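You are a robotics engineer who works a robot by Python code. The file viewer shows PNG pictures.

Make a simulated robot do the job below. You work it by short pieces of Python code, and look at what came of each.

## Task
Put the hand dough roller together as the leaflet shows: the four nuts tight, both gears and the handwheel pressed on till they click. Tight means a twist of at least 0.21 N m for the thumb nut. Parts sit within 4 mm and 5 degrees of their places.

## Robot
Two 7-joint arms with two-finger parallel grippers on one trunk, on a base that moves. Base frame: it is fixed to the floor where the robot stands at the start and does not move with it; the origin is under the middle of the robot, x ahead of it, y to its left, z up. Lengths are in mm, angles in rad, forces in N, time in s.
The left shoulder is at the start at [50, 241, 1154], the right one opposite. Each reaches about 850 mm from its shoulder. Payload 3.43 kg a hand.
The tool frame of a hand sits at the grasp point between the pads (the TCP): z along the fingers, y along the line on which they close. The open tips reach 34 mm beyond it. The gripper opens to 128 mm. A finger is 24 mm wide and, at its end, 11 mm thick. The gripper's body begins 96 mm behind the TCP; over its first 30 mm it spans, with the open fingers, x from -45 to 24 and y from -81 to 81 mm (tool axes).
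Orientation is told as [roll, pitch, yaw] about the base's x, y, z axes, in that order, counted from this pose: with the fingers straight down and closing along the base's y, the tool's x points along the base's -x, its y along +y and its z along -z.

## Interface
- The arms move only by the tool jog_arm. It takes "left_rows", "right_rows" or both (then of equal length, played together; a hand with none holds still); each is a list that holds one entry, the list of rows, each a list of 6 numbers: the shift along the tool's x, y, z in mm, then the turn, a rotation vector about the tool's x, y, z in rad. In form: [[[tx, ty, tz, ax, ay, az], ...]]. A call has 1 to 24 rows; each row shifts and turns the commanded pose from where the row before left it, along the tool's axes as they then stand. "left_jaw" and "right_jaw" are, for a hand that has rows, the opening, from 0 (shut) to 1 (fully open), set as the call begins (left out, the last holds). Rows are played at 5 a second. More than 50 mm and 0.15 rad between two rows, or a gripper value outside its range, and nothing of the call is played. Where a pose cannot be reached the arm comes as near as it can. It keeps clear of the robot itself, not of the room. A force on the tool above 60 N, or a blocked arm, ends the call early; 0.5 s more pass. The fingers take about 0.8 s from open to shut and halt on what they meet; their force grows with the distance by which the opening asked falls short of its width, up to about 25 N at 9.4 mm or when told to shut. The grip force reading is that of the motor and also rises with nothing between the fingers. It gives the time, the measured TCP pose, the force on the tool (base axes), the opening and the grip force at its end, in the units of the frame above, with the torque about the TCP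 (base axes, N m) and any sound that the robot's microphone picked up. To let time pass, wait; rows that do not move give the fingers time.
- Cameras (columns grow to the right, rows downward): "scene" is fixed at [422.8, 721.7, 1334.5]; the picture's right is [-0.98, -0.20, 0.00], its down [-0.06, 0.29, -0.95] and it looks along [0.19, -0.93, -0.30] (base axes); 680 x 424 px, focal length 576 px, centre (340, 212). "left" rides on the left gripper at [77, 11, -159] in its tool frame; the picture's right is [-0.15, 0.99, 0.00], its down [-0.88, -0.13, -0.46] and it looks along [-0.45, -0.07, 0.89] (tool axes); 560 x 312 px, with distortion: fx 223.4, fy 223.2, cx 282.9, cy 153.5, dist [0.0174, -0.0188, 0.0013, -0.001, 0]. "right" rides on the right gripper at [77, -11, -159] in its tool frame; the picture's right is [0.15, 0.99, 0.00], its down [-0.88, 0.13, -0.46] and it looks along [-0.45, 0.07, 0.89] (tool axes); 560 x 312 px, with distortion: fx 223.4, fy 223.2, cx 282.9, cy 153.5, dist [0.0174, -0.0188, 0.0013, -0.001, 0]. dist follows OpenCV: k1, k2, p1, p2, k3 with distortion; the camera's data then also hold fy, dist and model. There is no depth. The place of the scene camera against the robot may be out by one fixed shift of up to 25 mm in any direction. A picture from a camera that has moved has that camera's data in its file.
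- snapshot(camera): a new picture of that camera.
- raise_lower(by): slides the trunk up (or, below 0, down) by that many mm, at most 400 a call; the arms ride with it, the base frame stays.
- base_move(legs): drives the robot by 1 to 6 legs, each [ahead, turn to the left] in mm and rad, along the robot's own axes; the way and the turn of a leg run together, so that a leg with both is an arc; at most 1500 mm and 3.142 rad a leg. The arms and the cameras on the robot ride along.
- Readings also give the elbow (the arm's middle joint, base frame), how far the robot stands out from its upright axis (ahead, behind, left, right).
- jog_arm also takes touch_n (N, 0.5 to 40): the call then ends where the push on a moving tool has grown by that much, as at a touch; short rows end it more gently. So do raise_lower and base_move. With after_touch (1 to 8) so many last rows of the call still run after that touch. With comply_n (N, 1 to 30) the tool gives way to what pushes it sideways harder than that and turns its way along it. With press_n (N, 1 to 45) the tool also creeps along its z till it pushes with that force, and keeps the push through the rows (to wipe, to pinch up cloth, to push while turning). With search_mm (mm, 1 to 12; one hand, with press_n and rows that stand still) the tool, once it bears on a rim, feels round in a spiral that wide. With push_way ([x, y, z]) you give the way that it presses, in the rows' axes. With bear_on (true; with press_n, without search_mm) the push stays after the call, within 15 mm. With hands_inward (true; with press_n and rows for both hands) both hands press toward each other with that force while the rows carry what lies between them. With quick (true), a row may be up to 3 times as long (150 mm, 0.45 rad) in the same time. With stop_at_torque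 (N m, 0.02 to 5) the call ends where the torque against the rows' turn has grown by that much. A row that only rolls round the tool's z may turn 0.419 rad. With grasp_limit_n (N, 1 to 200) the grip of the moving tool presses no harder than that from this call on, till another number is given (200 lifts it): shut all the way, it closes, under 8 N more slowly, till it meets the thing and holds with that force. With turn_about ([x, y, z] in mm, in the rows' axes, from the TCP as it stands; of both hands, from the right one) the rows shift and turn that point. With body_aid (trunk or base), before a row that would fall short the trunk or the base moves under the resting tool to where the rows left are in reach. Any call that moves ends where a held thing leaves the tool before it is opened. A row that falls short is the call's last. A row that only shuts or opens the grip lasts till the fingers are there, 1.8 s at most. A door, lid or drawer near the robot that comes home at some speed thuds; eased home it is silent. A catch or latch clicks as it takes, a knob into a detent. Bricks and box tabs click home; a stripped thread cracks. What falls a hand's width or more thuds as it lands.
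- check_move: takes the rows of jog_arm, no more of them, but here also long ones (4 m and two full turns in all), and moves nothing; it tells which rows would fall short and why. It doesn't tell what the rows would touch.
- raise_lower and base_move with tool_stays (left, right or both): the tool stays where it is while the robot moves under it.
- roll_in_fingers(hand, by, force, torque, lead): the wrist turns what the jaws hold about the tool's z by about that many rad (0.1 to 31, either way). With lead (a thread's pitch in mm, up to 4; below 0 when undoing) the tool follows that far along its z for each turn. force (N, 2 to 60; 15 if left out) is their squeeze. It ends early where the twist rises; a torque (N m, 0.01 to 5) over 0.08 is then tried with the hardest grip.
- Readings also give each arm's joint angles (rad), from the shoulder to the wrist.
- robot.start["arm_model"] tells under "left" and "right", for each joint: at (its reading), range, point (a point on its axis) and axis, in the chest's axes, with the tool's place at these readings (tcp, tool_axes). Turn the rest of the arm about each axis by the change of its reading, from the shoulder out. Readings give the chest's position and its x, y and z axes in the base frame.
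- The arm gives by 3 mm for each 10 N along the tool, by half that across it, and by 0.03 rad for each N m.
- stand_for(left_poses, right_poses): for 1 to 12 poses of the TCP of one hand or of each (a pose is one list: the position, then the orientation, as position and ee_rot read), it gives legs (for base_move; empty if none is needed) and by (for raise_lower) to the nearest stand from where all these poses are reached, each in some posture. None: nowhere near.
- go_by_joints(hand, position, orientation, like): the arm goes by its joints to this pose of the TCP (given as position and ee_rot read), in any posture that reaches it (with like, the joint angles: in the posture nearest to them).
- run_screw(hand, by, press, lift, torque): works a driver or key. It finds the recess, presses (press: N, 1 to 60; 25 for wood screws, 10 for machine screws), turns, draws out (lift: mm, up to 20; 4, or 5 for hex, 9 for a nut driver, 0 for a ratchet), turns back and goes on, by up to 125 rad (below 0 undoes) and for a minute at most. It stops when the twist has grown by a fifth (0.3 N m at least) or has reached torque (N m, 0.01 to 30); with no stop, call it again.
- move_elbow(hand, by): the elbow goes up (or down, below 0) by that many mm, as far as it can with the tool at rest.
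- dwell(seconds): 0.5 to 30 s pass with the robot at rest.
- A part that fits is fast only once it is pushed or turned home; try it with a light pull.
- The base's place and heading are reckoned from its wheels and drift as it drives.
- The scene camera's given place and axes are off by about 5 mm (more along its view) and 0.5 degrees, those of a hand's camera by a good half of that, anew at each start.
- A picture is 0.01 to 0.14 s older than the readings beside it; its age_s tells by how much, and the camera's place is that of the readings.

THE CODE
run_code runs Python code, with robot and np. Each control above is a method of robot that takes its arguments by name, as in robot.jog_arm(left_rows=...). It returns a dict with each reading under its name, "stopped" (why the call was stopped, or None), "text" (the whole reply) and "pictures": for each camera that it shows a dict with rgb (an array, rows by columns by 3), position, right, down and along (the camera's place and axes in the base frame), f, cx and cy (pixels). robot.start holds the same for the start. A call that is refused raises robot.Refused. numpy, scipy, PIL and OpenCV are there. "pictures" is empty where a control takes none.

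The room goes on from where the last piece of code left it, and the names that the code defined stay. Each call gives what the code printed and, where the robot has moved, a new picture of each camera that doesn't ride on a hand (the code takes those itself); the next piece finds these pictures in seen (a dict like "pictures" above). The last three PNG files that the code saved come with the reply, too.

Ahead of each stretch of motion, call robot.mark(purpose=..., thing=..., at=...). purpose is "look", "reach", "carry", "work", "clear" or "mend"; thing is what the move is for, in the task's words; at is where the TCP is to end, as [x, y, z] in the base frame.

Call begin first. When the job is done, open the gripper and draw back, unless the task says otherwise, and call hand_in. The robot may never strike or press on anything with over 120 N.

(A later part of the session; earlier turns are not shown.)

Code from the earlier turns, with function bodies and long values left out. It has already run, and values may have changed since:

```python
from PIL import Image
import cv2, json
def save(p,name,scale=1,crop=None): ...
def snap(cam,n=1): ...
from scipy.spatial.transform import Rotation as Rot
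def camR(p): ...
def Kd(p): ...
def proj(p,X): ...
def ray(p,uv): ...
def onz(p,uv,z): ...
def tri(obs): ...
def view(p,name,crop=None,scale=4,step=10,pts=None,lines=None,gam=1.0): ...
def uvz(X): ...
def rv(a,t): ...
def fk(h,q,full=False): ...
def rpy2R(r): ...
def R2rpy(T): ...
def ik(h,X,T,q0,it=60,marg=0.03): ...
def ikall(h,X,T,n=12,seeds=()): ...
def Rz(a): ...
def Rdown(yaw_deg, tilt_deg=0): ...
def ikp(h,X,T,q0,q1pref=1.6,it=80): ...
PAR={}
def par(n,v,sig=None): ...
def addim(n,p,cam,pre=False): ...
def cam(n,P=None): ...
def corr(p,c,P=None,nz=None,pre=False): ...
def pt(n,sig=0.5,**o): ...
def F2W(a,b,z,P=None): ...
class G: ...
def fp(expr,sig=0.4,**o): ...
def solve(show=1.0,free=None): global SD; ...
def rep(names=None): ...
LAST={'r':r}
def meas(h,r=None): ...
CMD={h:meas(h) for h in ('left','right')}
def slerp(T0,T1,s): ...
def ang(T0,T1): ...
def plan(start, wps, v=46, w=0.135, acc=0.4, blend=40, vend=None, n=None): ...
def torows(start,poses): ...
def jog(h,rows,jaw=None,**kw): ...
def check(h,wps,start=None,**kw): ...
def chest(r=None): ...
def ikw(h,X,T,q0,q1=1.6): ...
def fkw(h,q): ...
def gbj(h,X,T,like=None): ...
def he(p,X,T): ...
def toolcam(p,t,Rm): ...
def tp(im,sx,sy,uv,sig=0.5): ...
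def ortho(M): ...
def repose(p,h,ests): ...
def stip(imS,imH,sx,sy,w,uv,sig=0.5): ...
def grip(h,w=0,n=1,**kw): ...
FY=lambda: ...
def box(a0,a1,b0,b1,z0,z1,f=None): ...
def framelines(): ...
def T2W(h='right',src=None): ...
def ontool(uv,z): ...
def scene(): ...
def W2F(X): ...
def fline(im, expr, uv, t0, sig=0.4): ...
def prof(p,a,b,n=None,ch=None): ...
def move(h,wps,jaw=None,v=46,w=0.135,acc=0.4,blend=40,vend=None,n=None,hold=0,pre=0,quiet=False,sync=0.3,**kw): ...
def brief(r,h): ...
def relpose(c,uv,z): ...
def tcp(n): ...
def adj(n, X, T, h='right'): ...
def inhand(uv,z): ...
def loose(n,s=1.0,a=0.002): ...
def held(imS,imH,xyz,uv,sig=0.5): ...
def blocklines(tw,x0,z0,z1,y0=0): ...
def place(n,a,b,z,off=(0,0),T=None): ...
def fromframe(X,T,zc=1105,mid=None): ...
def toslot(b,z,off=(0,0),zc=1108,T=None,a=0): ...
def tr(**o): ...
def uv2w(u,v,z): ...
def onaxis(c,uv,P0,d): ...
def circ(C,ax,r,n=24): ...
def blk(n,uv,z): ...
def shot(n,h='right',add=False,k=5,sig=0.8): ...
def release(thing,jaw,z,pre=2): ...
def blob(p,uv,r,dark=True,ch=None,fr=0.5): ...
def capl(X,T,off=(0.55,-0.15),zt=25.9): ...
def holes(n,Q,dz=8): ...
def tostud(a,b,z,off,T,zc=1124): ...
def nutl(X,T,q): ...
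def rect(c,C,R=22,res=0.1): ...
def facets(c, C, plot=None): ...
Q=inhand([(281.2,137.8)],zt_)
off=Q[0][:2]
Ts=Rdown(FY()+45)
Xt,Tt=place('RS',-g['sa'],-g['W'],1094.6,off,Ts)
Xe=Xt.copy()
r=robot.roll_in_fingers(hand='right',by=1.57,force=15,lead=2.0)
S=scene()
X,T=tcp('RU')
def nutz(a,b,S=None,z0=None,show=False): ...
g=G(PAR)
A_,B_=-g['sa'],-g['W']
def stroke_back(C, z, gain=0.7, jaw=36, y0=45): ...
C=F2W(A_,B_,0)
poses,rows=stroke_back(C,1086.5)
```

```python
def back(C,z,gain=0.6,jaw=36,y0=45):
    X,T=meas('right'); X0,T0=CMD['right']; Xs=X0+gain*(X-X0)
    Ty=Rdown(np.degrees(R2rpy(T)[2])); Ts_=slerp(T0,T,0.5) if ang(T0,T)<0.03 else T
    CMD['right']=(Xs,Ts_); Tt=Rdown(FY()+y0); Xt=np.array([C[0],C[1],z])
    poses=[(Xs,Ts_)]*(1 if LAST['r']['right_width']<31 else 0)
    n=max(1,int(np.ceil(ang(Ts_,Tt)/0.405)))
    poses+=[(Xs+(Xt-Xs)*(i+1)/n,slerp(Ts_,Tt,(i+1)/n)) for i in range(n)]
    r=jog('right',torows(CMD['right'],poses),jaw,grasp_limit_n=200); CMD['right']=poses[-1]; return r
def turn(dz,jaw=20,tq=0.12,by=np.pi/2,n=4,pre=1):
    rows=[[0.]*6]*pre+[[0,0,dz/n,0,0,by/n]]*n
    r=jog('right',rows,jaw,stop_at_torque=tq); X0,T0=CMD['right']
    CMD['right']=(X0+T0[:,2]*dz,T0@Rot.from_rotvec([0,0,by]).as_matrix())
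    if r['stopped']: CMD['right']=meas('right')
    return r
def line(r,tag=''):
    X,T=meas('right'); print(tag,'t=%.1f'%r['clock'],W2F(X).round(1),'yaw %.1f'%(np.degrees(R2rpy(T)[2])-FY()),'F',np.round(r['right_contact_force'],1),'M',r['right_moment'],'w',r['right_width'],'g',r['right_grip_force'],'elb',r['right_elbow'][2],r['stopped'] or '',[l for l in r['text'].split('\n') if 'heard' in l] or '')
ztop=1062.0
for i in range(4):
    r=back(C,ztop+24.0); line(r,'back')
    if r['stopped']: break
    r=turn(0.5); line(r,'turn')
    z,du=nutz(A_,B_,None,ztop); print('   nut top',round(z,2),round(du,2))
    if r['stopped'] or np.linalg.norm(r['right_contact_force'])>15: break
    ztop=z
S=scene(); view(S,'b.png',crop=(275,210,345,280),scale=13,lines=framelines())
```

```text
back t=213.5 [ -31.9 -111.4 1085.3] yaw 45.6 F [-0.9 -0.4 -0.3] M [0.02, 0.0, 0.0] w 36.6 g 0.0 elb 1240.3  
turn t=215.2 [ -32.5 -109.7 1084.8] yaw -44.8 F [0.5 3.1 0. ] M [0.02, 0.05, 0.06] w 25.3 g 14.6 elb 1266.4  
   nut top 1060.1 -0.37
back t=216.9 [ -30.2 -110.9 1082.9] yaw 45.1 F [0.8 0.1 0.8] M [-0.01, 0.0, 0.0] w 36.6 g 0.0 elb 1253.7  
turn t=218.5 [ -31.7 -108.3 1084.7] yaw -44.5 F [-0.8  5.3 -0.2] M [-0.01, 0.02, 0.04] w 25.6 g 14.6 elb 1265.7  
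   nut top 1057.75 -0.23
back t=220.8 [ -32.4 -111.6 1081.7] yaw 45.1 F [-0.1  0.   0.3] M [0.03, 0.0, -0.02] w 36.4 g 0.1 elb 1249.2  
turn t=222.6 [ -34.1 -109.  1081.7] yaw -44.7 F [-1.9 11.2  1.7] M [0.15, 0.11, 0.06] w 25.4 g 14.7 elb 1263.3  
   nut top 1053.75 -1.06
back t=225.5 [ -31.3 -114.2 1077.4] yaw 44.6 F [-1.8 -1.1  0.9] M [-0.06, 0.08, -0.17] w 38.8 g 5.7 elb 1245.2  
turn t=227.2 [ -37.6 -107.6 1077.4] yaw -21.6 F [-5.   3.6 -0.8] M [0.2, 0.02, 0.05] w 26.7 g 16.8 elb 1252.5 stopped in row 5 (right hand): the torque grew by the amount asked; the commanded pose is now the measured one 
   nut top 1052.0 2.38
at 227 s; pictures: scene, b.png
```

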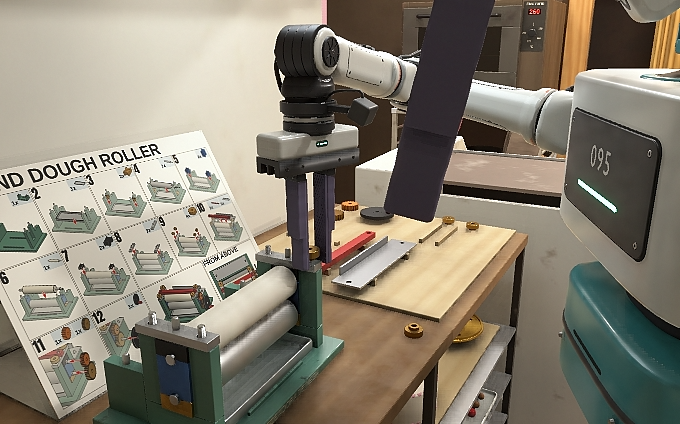

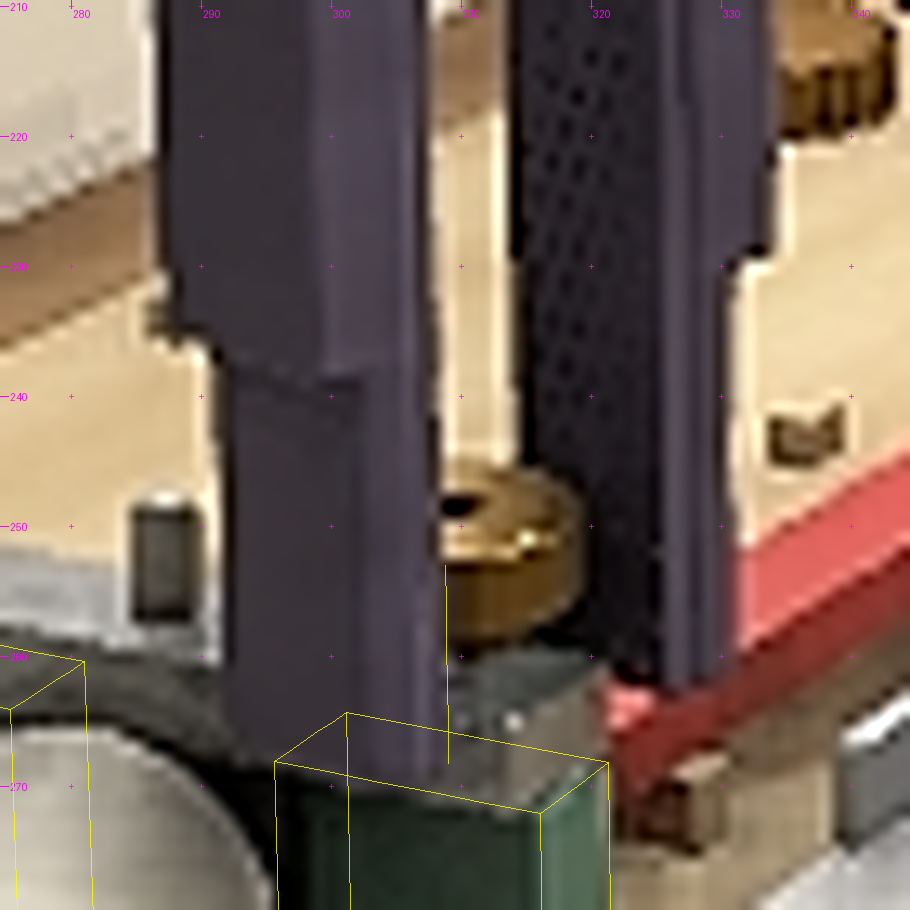

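```python
X,T=meas('right'); CMD['right']=(X,T)
robot.mark(purpose='mend',thing='thumb nut',at=[float(C[0]),float(C[1]),1083.5])
C=F2W(A_-0.3,B_+0.4,0); Tt=Rdown(FY()+45); Xt=np.array([C[0],C[1],1083.5])
poses=[(X,T),(X+(Xt-X)*0.7,T)]+[(Xt,slerp(T,Tt,(i+1)/3)) for i in range(3)]
r=jog('right',torows(CMD['right'],poses),36); CMD['right']=poses[-1]; line(r,'back')
shot('RV',add=True); S=scene()
view(cam('RV'),'c.png',crop=(190,40,370,200),scale=6,lines=framelines(),pts=[F2W(A_,B_,1061)])
view(S,'b.png',crop=(100,230,360,424),scale=4,lines=framelines(),step=0)
```

```text
Traceback (most recent call last):
  File "code105", line 6, in <module>
    r=jog('right',torows(CMD['right'],poses),36); CMD['right']=poses[-1]; line(r,'back')
  File "code18", line 50, in jog
    r=robot.jog_arm(**a,**kw); LAST['r']=r; return r
Refused: row 3 steps farther than a row can; nothing moved
at 227 s; pictures: scene
```

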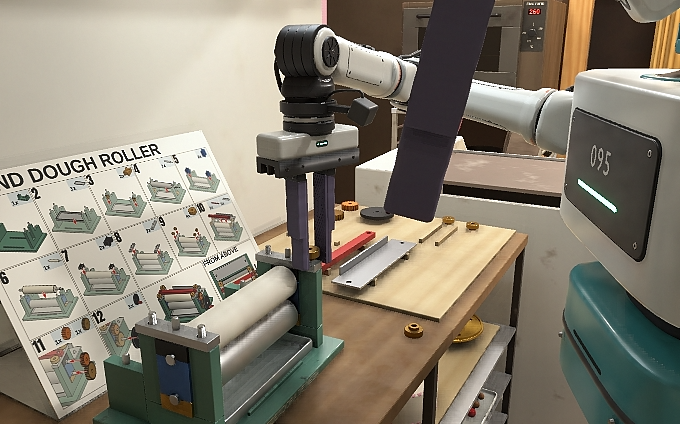

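```python
X,T=meas('right'); CMD['right']=(X,T); yw=np.degrees(R2rpy(T)[2]); Tv=Rdown(yw); print(np.degrees(R2rpy(T)))
poses=[(X,T),(Xt,Tv)]+[(Xt,slerp(Tv,Tt,(i+1)/3)) for i in range(3)]
r=jog('right',torows(CMD['right'],poses),36); CMD['right']=poses[-1]; line(r,'back')
shot('RV',add=True); S=scene()
view(cam('RV'),'c.png',crop=(190,40,370,200),scale=6,lines=framelines(),pts=[F2W(A_,B_,1061)])
view(S,'b.png',crop=(100,230,360,424),scale=4,lines=framelines(),step=0)
```

```text
[  0.06   0.63 -36.33]
back t=229.5 [ -28.9 -110.5 1083.5] yaw 44.4 F [ 0.1 -0.3  0.1] M [0.0, 0.06, 0.0] w 35.7 g 0.1 elb 1245.3  
RV est-cmd [ 2.76 -1.64  0.27] [-0.19 -0.26 -0.55]
at 230 s; pictures: scene, c.png, b.png
```

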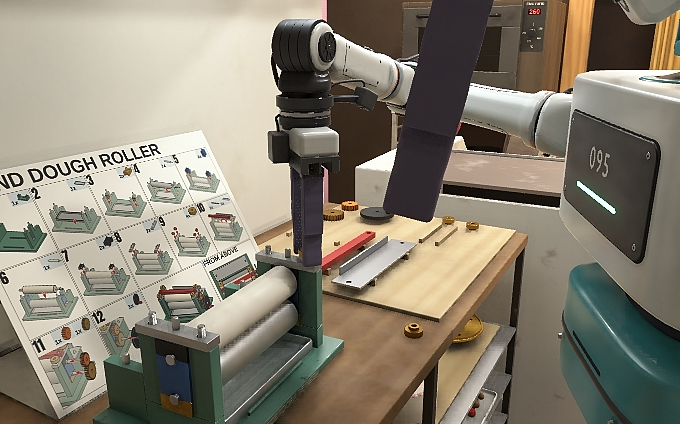

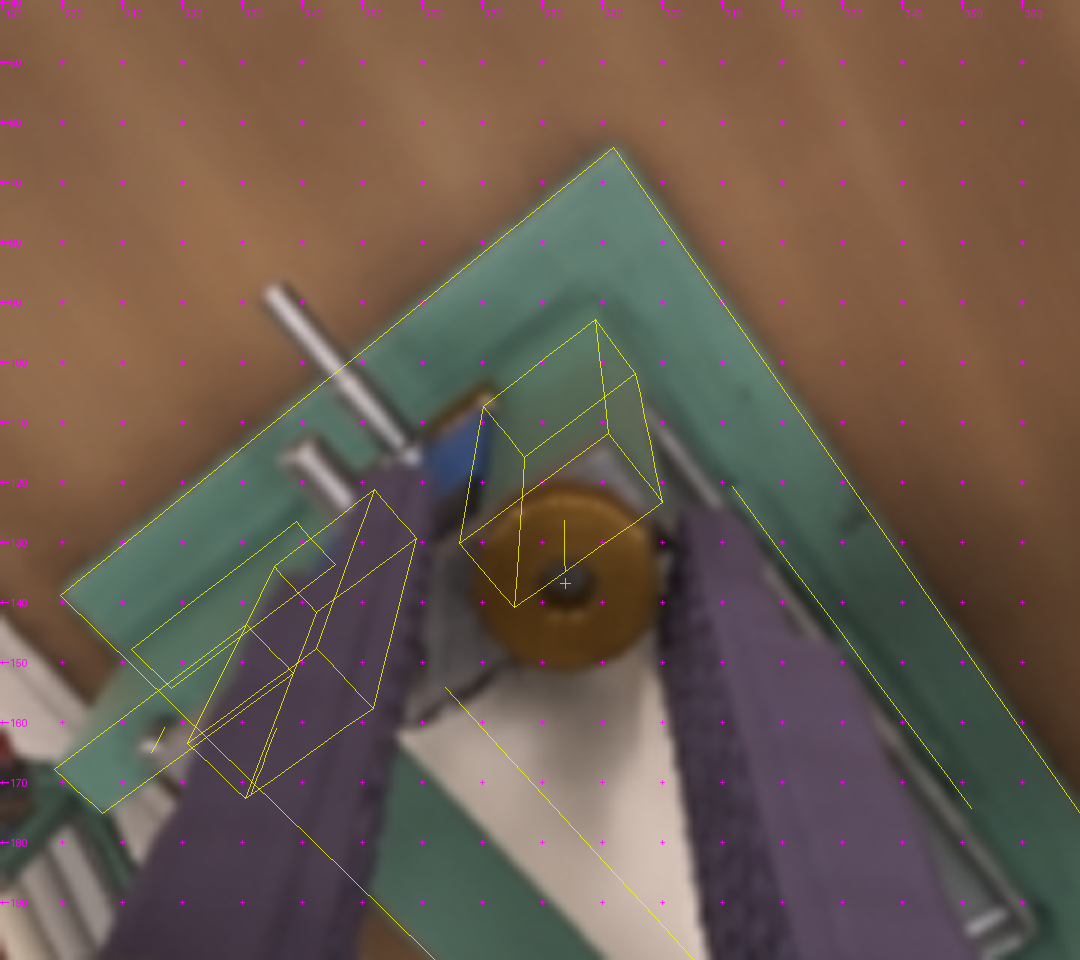

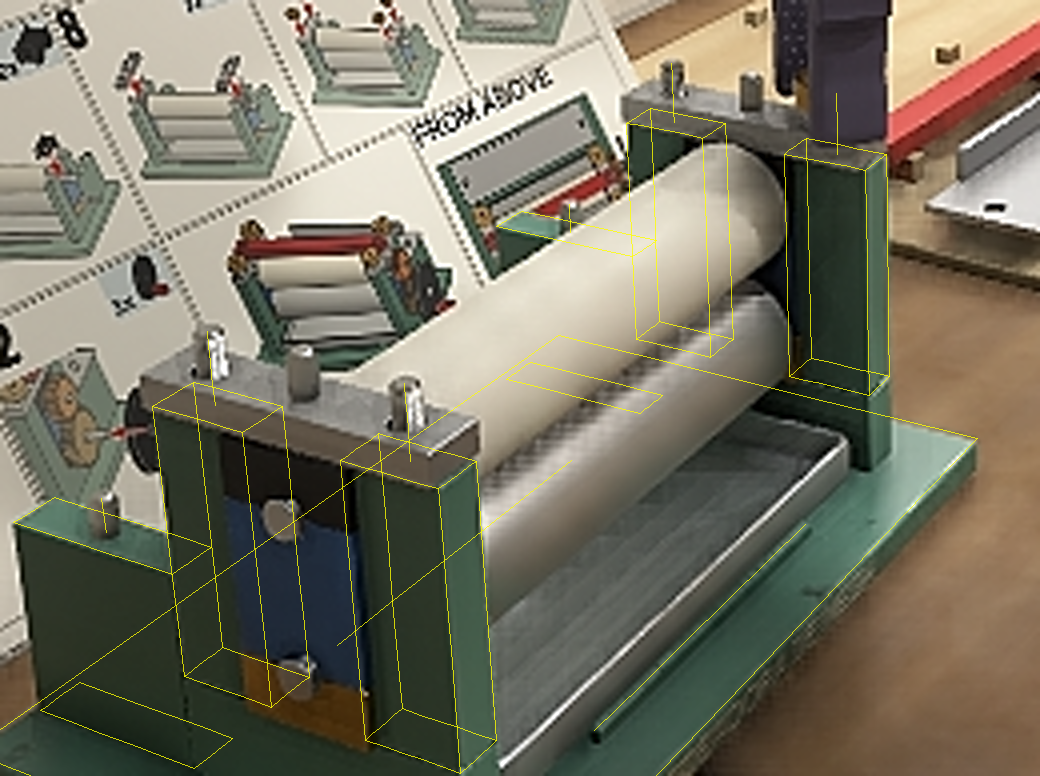

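```python
C=F2W(A_,B_+0.3,1083.3); X,T=tcp('RV'); e=(C-X)*0.85
r=jog('right',[list(T.T@e)+[0,0,0]]); line(r,'centre')
robot.mark(purpose='work',thing='thumb nut',at=[float(x) for x in C])
def rback(e,by,jaw=36):
    T=meas('right')[1]; n=max(1,int(np.ceil(by/0.41)))
    rows=[[0.]*6]; 
    for i in range(n):
        rows.append(list(T.T@e/n)+[0,0,-by/n]); T=T@Rot.from_rotvec([0,0,-by/n]).as_matrix()
    return jog('right',rows,jaw)
def rturn(jaw=20,tq=0.12,by=np.pi/2,n=4,dz=0.3):
    return jog('right',[[0.]*6]+[[0,0,dz/n,0,0,by/n]]*n,jaw,stop_at_torque=tq)
def screw(C,N,jaw=20,tq=0.12,pics=None,y0=45):
    # starts open (or holding) at the start of the sector; ends holding, at a torque stop or after N strokes
    for i in range(N):
        e1=C-meas('right')[0]
        r=rturn(jaw,tq); line(r,'turn %d'%i)
        if pics is not None: pics.append(scene()['rgb'])
        F=np.array(r['right_contact_force'])
        if r['stopped'] or np.linalg.norm(F)>14 or i==N-1: return r,e1
        r=nextback(e1,y0); line(r,'   back')
        if r['stopped'] or np.linalg.norm(r['right_contact_force'])>5 or np.linalg.norm(C-meas('right')[0])>3.5: return r,None
def nextback(e1,y0=45):
    r=LAST['r']; F=np.array(r['right_contact_force']); T=meas('right')[1]
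    e=0.4*e1+0.08*np.r_[F[:2],0]; e[2]=0.5*e1[2]+0.3
    return rback(e,np.radians(FY()+y0-np.degrees(R2rpy(T)[2])))
pics=[]
r,e1=screw(C,6,pics=pics)
Image.fromarray(np.hstack([cv2.resize(p[235:270,292:326],None,fx=6,fy=6,interpolation=cv2.INTER_CUBIC) for p in pics])).save('a.png')
S=scene(); view(S,'b.png',crop=(275,210,345,280),scale=13,lines=framelines())
```

```text
centre t=230.0 [ -29.4 -108.7 1081.6] yaw 44.2 F [-1.   0.5 -0.2] M [-0.03, -0.02, -0.02] w 35.7 g 0.0 elb 1243.5  
turn 0 t=232.3 [ -30.4 -110.7 1082.5] yaw -45.8 F [-1.6  0.  -0.1] M [-0.1, 0.18, 0.05] w 25.5 g 14.4 elb 1256.3  
   back t=234.0 [ -31.7 -110.3 1082.9] yaw 45.4 F [ 0.  -0.7  0.9] M [0.02, -0.01, -0.01] w 36.3 g 0.1 elb 1244.0  
turn 1 t=235.8 [ -32.6 -109.4 1082.3] yaw -44.5 F [-0.2  5.  -0.4] M [0.03, 0.07, 0.04] w 25.1 g 14.9 elb 1260.0  
   back t=238.1 [ -31.1 -109.8 1083.9] yaw 44.8 F [ 0.1 -0.6  0. ] M [0.03, -0.02, 0.02] w 36.3 g 0.0 elb 1244.0  
turn 2 t=240.2 [ -32.  -109.1 1084. ] yaw -45.5 F [-0.1  2.6 -0.5] M [0.04, -0.04, 0.01] w 25.6 g 14.5 elb 1260.9  
   back t=241.9 [ -32.5 -109.7 1083.4] yaw 45.5 F [ 0.4 -0.2 -0.3] M [-0.01, -0.02, 0.0] w 36.4 g 0.0 elb 1244.2  
turn 3 t=243.8 [ -32.  -109.3 1082.9] yaw -44.9 F [ 2.   2.8 -0.1] M [0.0, -0.01, 0.05] w 25.4 g 14.9 elb 1258.5  
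   back t=245.5 [ -31.6 -110.5 1084.6] yaw 45.2 F [-0.7 -0.5 -0.2] M [0.04, 0.03, 0.01] w 36.4 g 0.0 elb 1241.0  
turn 4 t=247.3 [ -30.7 -108.6 1083.2] yaw -45.2 F [-0.5  2.7  1.3] M [-0.02, -0.03, 0.03] w 25.5 g 15.1 elb 1257.3  
   back t=249.2 [ -32.  -109.1 1082. ] yaw 45.3 F [0.  0.3 0. ] M [0.0, 0.05, 0.01] w 36.6 g 0.1 elb 1242.8  
turn 5 t=251.1 [ -32.6 -108.1 1082.3] yaw -45.1 F [1.5 2.9 3.5] M [0.03, 0.03, 0.07] w 25.5 g 14.9 elb 1257.3
at 251 s; pictures: scene, a.png, b.png
```

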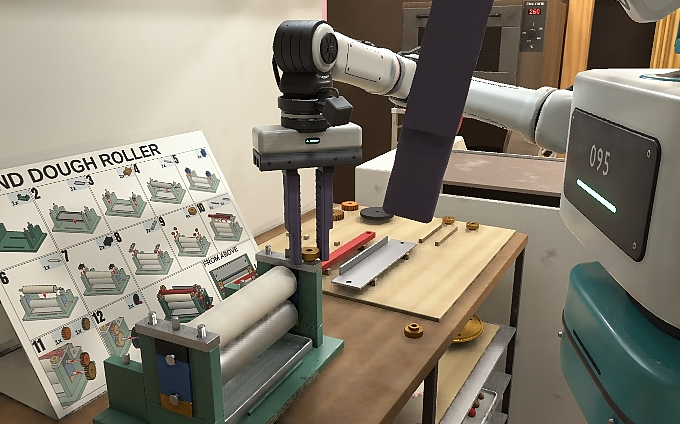

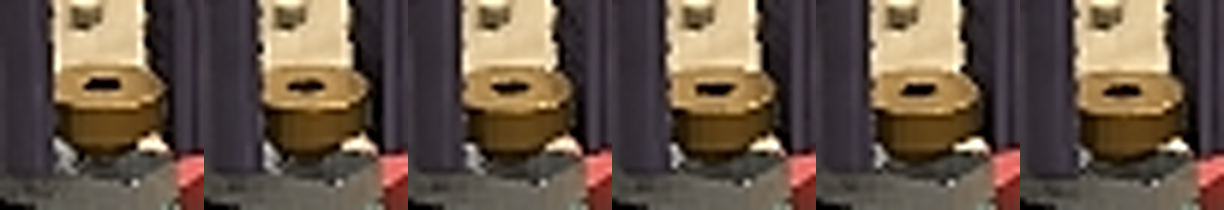

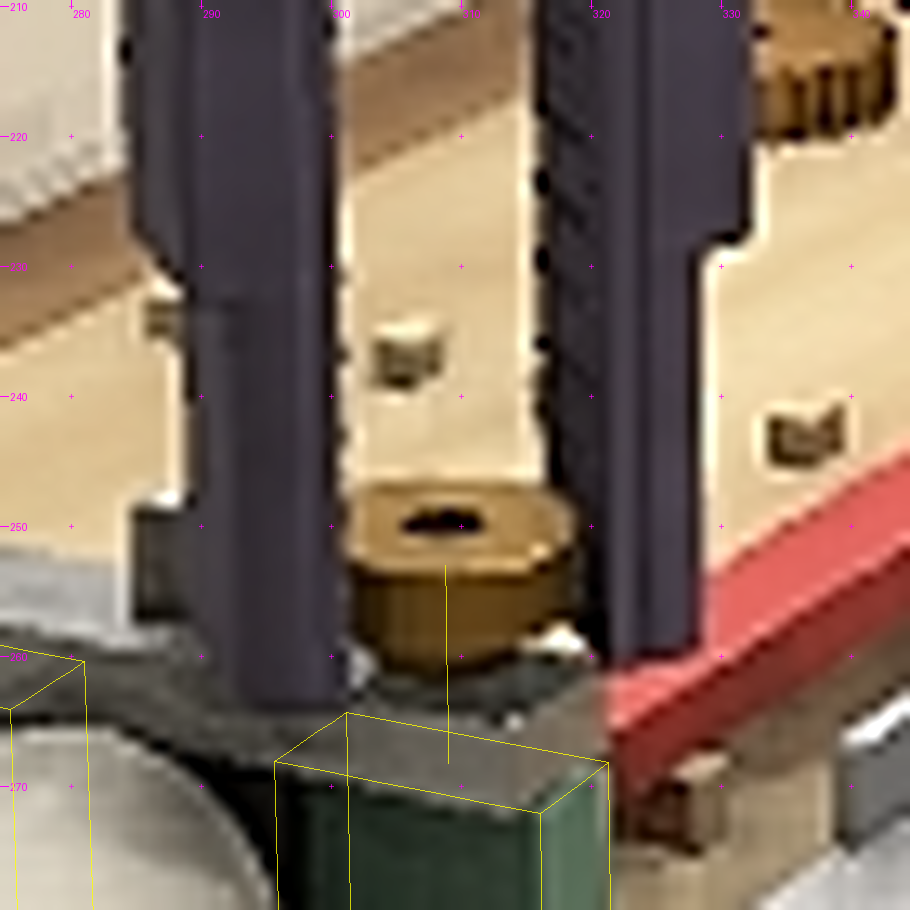

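```python
r=nextback(e1); line(r,'   back')
pics=[]
r,e1=screw(C,20,pics=pics)
ims=[cv2.resize(p[235:270,292:326],None,fx=5,fy=5,interpolation=cv2.INTER_CUBIC) for p in pics]
while len(ims)%7: ims.append(ims[0]*0)
Image.fromarray(np.vstack([np.hstack(ims[i:i+7]) for i in range(0,len(ims),7)])).save('a.png')
S=scene(); view(S,'b.png',crop=(275,210,345,280),scale=13,lines=framelines())
```

```text
back t=253.4 [ -31.9 -109.2 1082.8] yaw 45.3 F [0.3 0.3 0.3] M [0.02, -0.01, 0.0] w 36.6 g 0.1 elb 1244.0  
turn 0 t=255.3 [ -32.  -109.  1082.4] yaw -45.1 F [ 3.9 -0.2  1.3] M [0.0, 0.02, 0.03] w 25.4 g 14.6 elb 1254.1  
   back t=257.2 [ -33.6 -110.3 1082. ] yaw 45.6 F [-0.4  0.9 -0.2] M [-0.01, -0.03, 0.0] w 36.6 g 0.0 elb 1245.9  
turn 1 t=259.1 [ -33.3 -109.9 1081.7] yaw -44.8 F [ 1.   0.2 -0.1] M [-0.07, 0.11, 0.05] w 25.6 g 15.0 elb 1254.3  
   back t=261.1 [ -33.3 -108.8 1083.6] yaw 45.5 F [-0.1 -0.2  0. ] M [0.02, 0.0, 0.01] w 36.4 g 0.0 elb 1243.9  
turn 2 t=262.9 [ -33.3 -108.5 1083.2] yaw -45.1 F [ 0.   2.5 -0.1] M [-0.01, -0.02, 0.06] w 25.6 g 14.4 elb 1255.4  
   back t=264.8 [ -32.5 -109.5 1083.7] yaw 45.4 F [0.3 1.1 0.4] M [0.02, 0.0, 0.03] w 36.5 g 0.1 elb 1239.8  
turn 3 t=266.4 [ -31.1 -108.6 1083.6] yaw -45.0 F [-1.8  2.1 -0.3] M [-0.02, 0.16, -0.01] w 25.4 g 15.9 elb 1254.1  
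   back t=268.4 [ -31.2 -107.4 1082.6] yaw 45.5 F [-0.2  0.2  1.2] M [-0.02, 0.0, -0.03] w 36.3 g 0.0 elb 1241.1  
turn 4 t=270.2 [ -31.4 -109.4 1081.3] yaw -44.8 F [ 0.  -2.3 -0.4] M [-0.13, 0.01, -0.04] w 25.2 g 15.1 elb 1254.7  
   back t=271.9 [ -32.6 -111.6 1082.1] yaw 45.5 F [-0.3  0.7  0. ] M [-0.04, -0.05, -0.01] w 36.4 g 0.1 elb 1238.3  
turn 5 t=273.8 [ -32.6 -108.8 1082.2] yaw -10.2 F [ 2.  -0.1  1.2] M [0.11, -0.05, -0.08] w 25.3 g 14.8 elb 1249.2 stopped in row 5 (right hand): the torque grew by the amount asked; the commanded pose is now the measured one
at 274 s; pictures: scene, a.png, b.png
```

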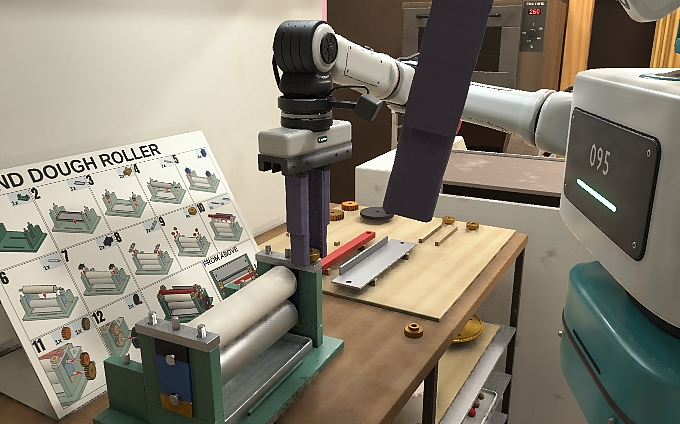

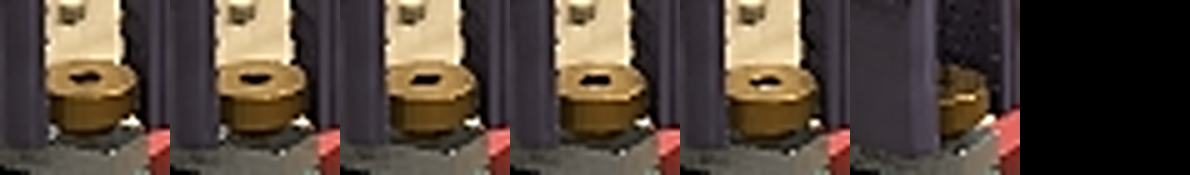

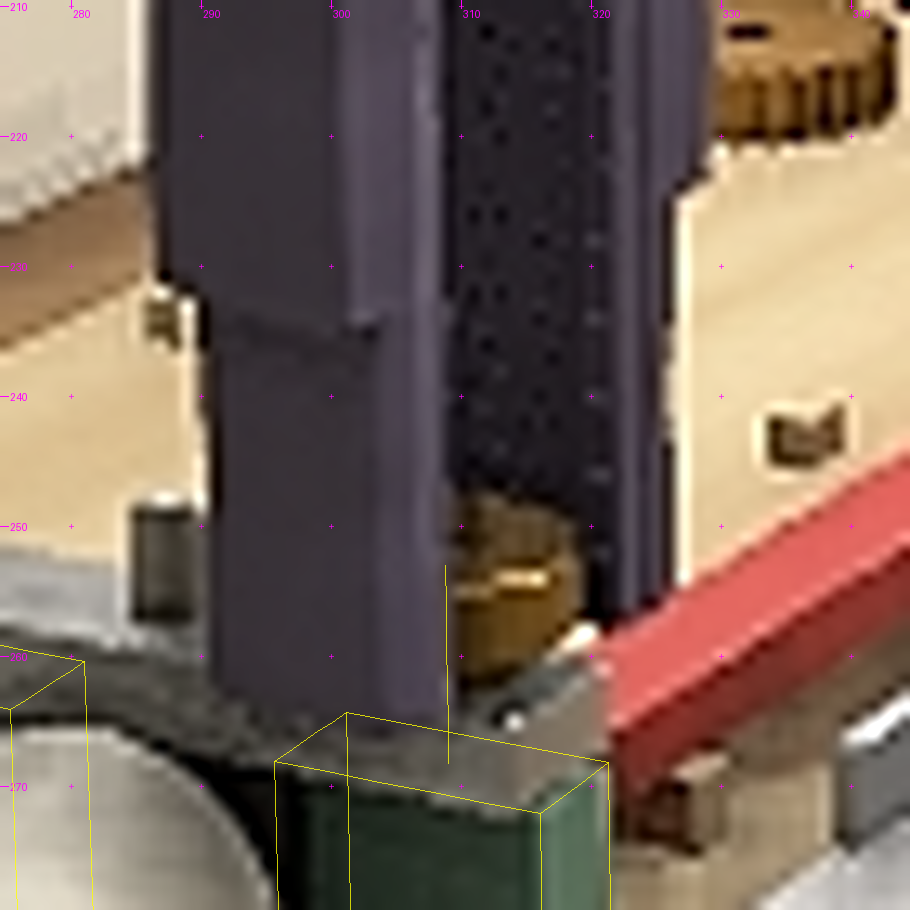

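```python
r=rturn(jaw=0,tq=0.3,by=np.radians(36),n=7,dz=0.1); line(r,'slow')
r=robot.dwell(seconds=0.5) if False else r
shot('RW'); S=scene(); view(S,'b.png',crop=(285,230,335,275),scale=18,lines=nutl(F2W(A_,B_,1056.2),Rdown(0),np.zeros(3)))
view(cam('RW'),'c.png',crop=(235,90,330,185),scale=10)
```

```text
slow t=275.0 [ -32.9 -108.7 1082.1] yaw -16.4 F [1.1 0.5 0.2] M [0.07, -0.03, -0.21] w 24.8 g 24.2 elb 1250.6 stopped in row 4 (right hand): the torque grew by the amount asked; the commanded pose is now the measured one 
RW est-cmd [-2.49  2.06 -1.26] [ -0.21  -0.26 -61.35]
at 275 s; pictures: scene, b.png, c.png
```

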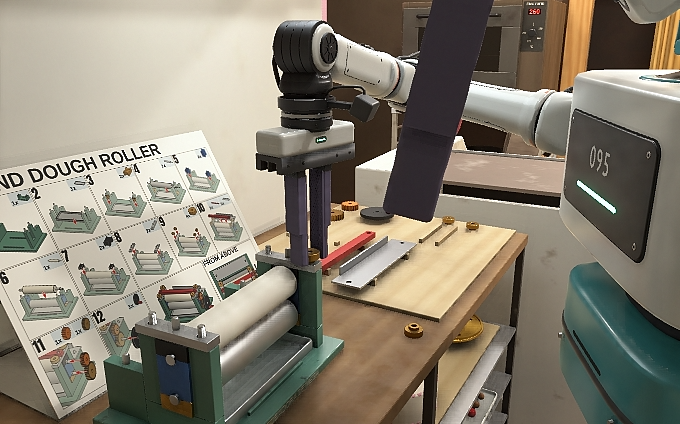

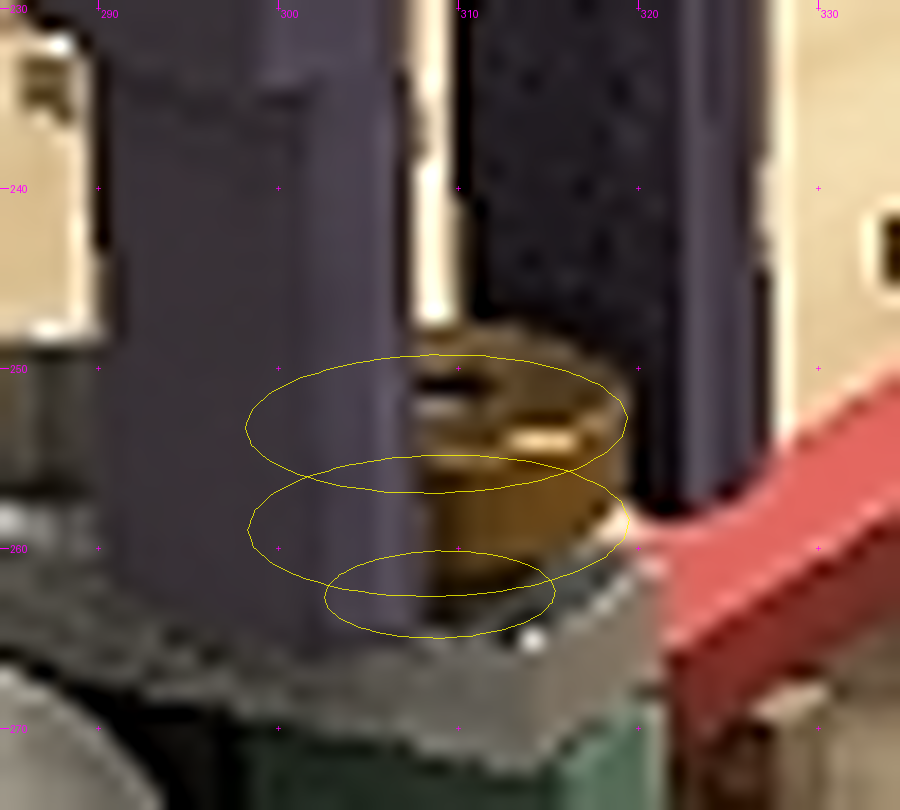

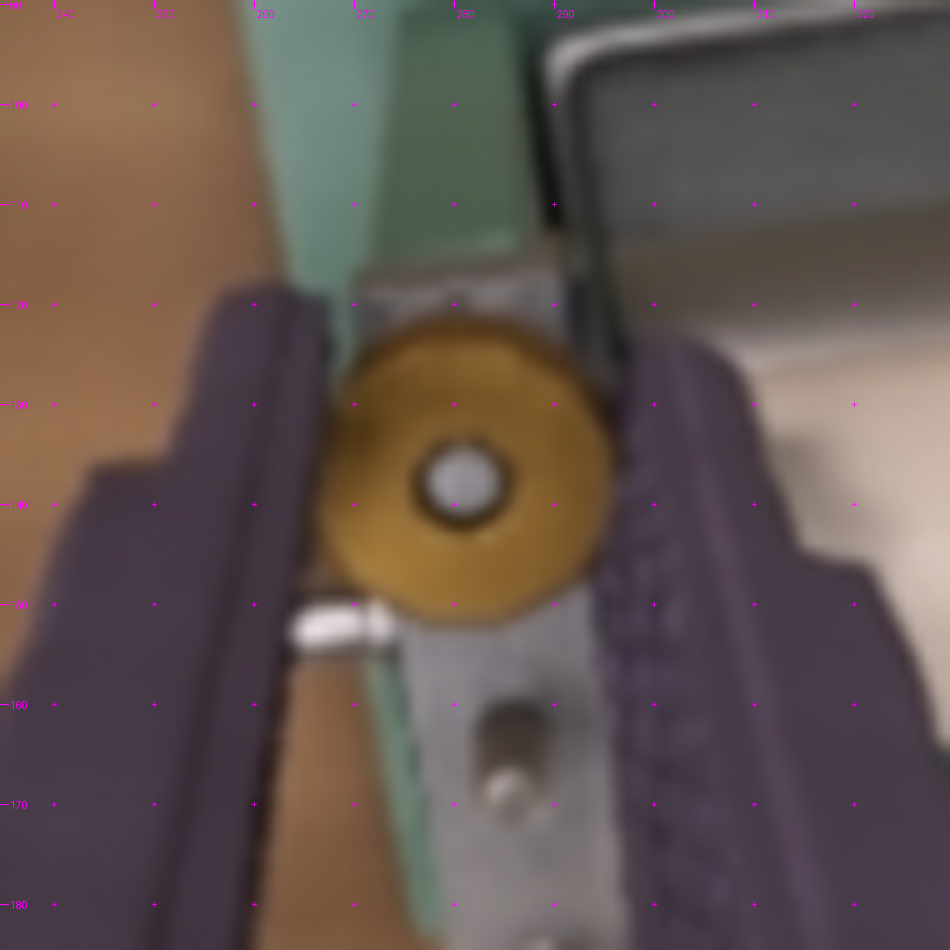

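```python
def nudge(a,n=1,hold=2):
    r=jog('right',[[0,0,0,0,0,a/n]]*n+[[0.]*6]*hold,0); line(r,'nudge %.3f'%a); return r
r=nudge(0.06)
for i in range(4):
    if r['right_moment'][2]>=0.33: break
    r=nudge(0.04)
print(r['text'][-500:])
```

```text
nudge 0.060 t=275.7 [ -33.2 -108.6 1082.1] yaw -18.5 F [ 0.8 -0.3  0.1] M [0.01, 0.0, 0.37] w 24.8 g 24.6 elb 1249.5  
0.25, -0.4]
right_moment: [0.01, 0.0, 0.37]
right_width: 24.8
right_grip_force: 24.6
right_joint angles: [1.726, 0.731, -1.417, 1.82, 1.745, -1.792, 1.813]
right_elbow: [505.2, -240.8, 1249.5]
right joints allow a turn about the tool's z of: [1.222, -4.712]
trunk travel left (down, up): [-381.0, 20.0]
robot x, y, heading: [163.6, 154.8, 0.117]
stands out: [497.0, 280.0, 512.0, 498.0]
chest position: [163.3, 154.7, 1209.1]
chest axes: [[0.993, 0.1185, 0.0], [-0.1185, 0.993, 0.0], [0.0, 0.0, 1.0]]
at 276 s; pictures: scene
```

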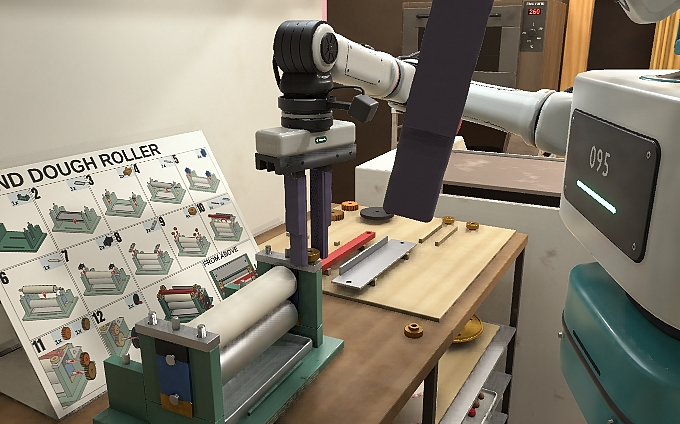

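```python
X,T=meas('right'); CMD['right']=(X,T@Rot.from_rotvec([0,0,0.011]).as_matrix())
r=release('thumb nut',38,1112,pre=1)
n2=PAR['nut2']; Tn=Rdown(40.6); X0,T0=CMD['right']
robot.mark(purpose='reach',thing='thumb nut',at=[float(n2[0]),float(n2[1]),953])
wps=[(F2W(-50,-170,1118),slerp(T0,Tn,0.2),40),([n2[0]+15,n2[1]+50,1050],Tn,50),([n2[0],n2[1],1008],Tn,25),([n2[0],n2[1],975],Tn)]
r=move('right',wps,v=49,w=0.14,sync=0)
shot('RX',add=True); c=cam('RX'); S=scene()
view(c,'a.png',crop=(180,30,380,190),scale=5,pts=[PAR[k] for k in ['nut2','nut1']])
facets(c,PAR['nut2']); view(S,'b.png',crop=(250,230,335,280),scale=12,lines=nutl(F2W(A_,B_,1058.3),Rdown(0),np.zeros(3))[:1])
```

```text
t=280.8 right pos [ 443.2 -568.   973.5] F-frame [ -50.8  -728.96  973.5 ] rpy [ 0.29 -0.17 40.34] err [ 0.19 -0.25 -1.5 ] [ 0.33  0.06 -0.26]
   F [ 0.7 -0.1  0.2] M [-0.03  0.    0.01] w 38.3 g 0.1 q [ 1.57  1.88 -1.58  1.18  1.58 -1.56 -1.29] elbow z 1213.3 chest z 1214.2
RX est-cmd [-0.36 -0.17 -1.8 ] [ 0.35  0.07 -0.24]
r 13.85 centre 0.97 -0.60 amp 0.07 flats normal 10.1
at 281 s; pictures: scene, a.png, b.png
```

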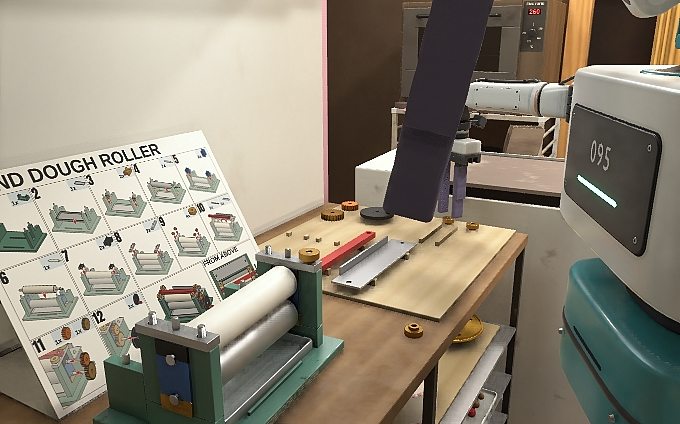

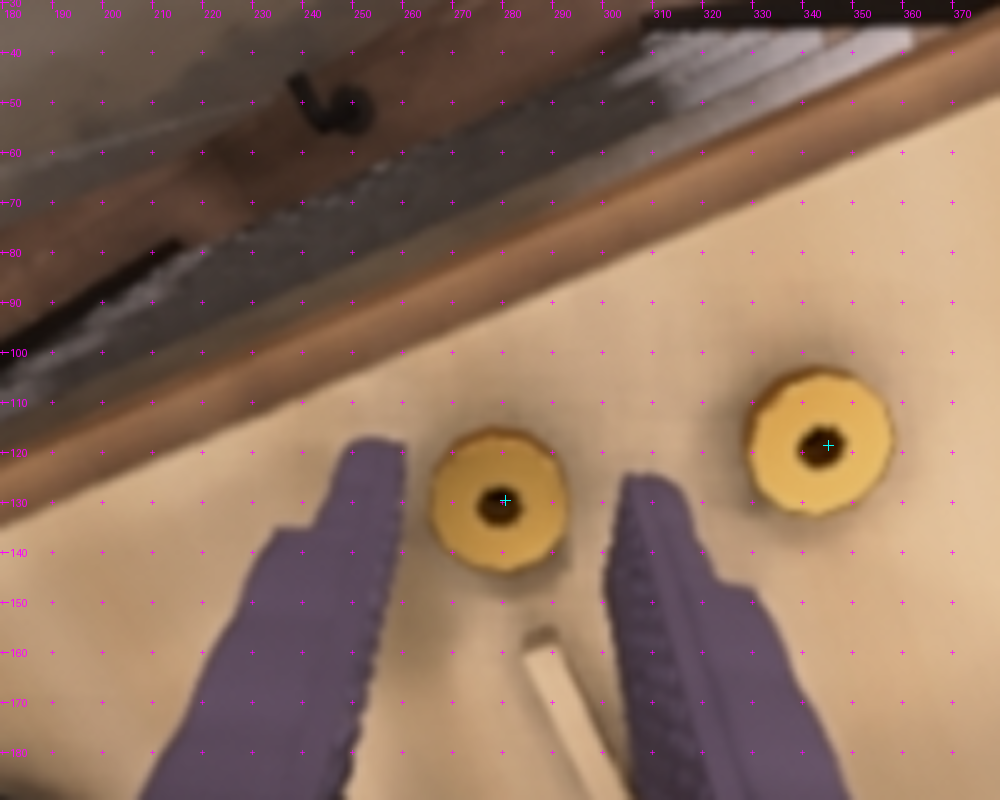

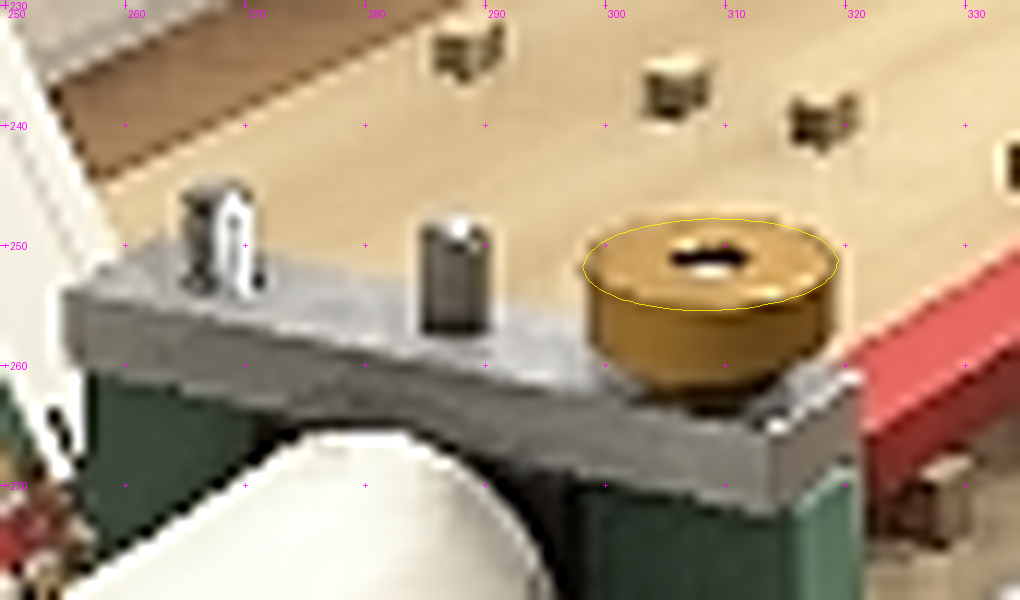

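```python
def picknut(img,key,yaw,z=952.6):
    n=PAR[key]; Xt,Tt=adj(img,[n[0],n[1],z],Rdown(yaw)); print('corr',Xt-CMD['right'][0])
    Xm=Xt.copy(); Xm[2]+=12
    r=move('right',[(Xm,Tt,4),(Xt,Tt)],v=5,sync=0,touch_n=6)
    r=grip('right',0,grasp_limit_n=12)
pt('nut2',0.4,RX=blob(c,(279.4,130.8),8)[0]); pt('nut1',0.5,RX=blob(c,(343.6,119),8)[0])
solve(1.5); print(PAR['nut2'],PAR['nut1'],PAR['n_RX'])
picknut('RX','nut2',40.3)
shot('RY'); uv,d=blob(cam('RY'),(281,138),8); zt_=tcp('RY')[0][2]-PAR['nut2'][2]; Q=inhand([uv],zt_); off=Q[0][:2]; print(uv,d)
view(cam('RY'),'a.png',crop=(245,100,320,175),scale=12)
```

```text
rms 0.2805993659444087
[ 443.37 -567.74  930.13] [ 390.16 -535.8   930.1 ] [-0.98  0.15 -0.09  0.    0.   -0.  ]
corr [  1.62  -0.   -20.87]
t=282.6 right pos [ 444.1 -567.6  953.1] F-frame [ -50.17 -728.35  953.1 ] rpy [-0.17  0.06 40.28] err [-0.25  0.29  0.41] [ 0.15  0.01 -0.24]
   F [ 0.4 -0.9  0. ] M [ 0.    0.   -0.03] w 38.3 g 0.0 q [ 1.56  1.88 -1.65  1.18  1.61 -1.49 -1.28] elbow z 1211.0 chest z 1214.2
t=284.1 right pos [ 443.5 -568.2  952.9] F-frame [ -50.6  -729.08  952.9 ] rpy [-0.17  0.06 40.28] err [-0.85 -0.31  0.21] [ 0.15  0.01 -0.24]
   F [0.3 0.5 0.4] M [ 0.02  0.   -0.03] w 26.1 g 12.4 q [ 1.56  1.88 -1.65  1.18  1.61 -1.49 -1.28] elbow z 1211.0 chest z 1214.2
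RY est-cmd [-1.04 -1.42  0.76] [ 0.16  0.07 -0.19]
in hand [[-0.6, 0.2, 23.2]] mean [-0.59  0.19 23.17]
[281.1  138.66] 9.208137484432301
at 284 s; pictures: scene, a.png
```

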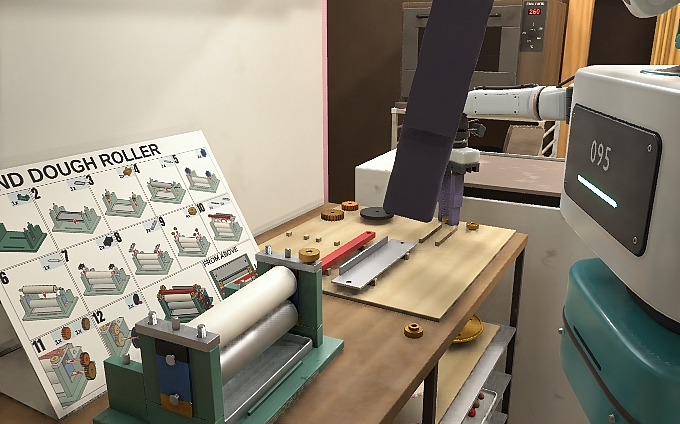

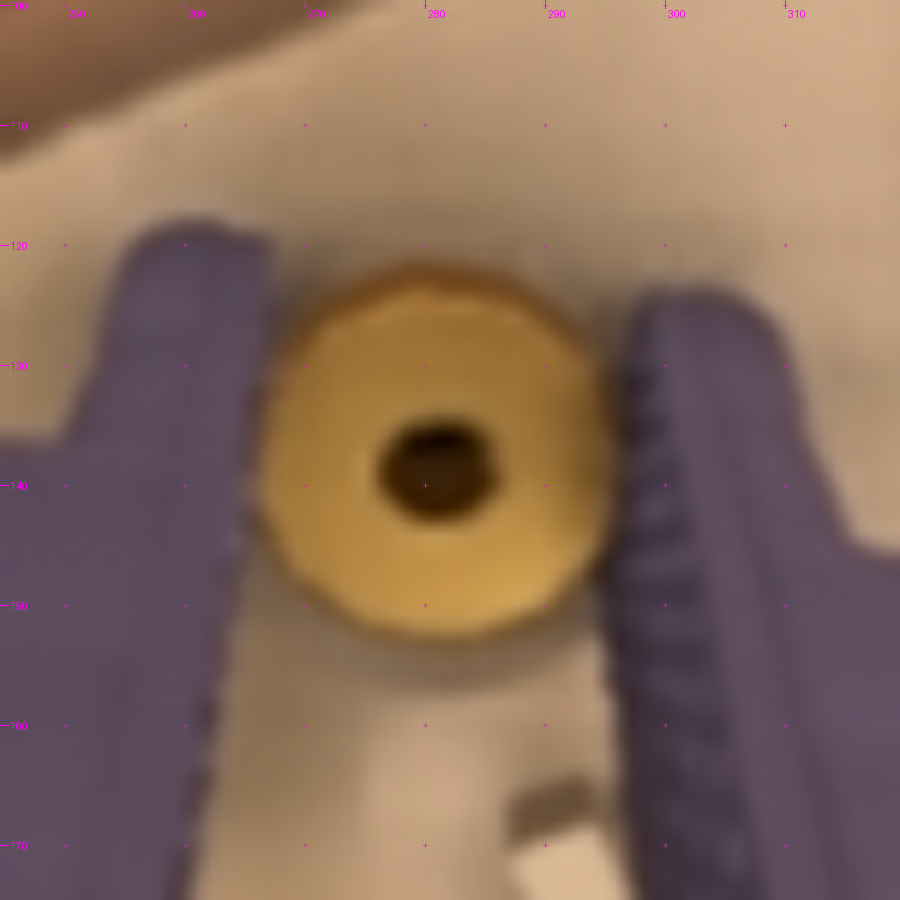

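```python
def syncrot(k=0.8):
    CMD['right']=(CMD['right'][0],slerp(CMD['right'][1],meas('right')[1],k))
syncrot(); g=G(PAR); A_,B_=g['sa'],-g['W']; Ts=Rdown(FY()+45); X0,T0=CMD['right']
Xt=F2W(A_,B_,1099)-Ts@np.r_[off,0]
robot.mark(purpose='carry',thing='thumb nut',at=[float(Xt[0]),float(Xt[1]),1087])
wps=[(X0+[3,6,55],T0,35),(F2W(15,-240,1100),Ts,50),([Xt[0],Xt[1],1113],Ts,10),(Xt,Ts)]
r=move('right',wps,v=44,acc=0.3,sync=0)
shot('RZ',add=True); S=scene(); holes('RZ',Q,14.5); X,T=tcp('RZ')
view(cam('RZ'),'a.png',crop=(190,10,370,190),scale=6,lines=framelines())
view(S,'b.png',crop=(240,205,320,275),scale=12,lines=framelines()+nutl(X,T,Q[0]))
```

```text
t=288.3 right pos [ 679.    10.6 1099. ] F-frame [  29.81 -109.4  1099.  ] rpy [ 0.29  0.06 30.25] err [-1.72  1.7   0.  ] [ 0.22  0.19 -0.  ]
   F [-0.6  0.2 -0.8] M [0.01 0.02 0.03] w 26.0 g 12.1 q [ 1.79  0.68 -1.48  1.54  1.74 -1.8   0.49] elbow z 1267.1 chest z 1207.0
RZ est-cmd [-1.46  1.93  0.36] [ 0.21  0.21 -0.01]
holes [[30.5, -108.8, 1061.6]]
at 288 s; pictures: scene, a.png, b.png
```

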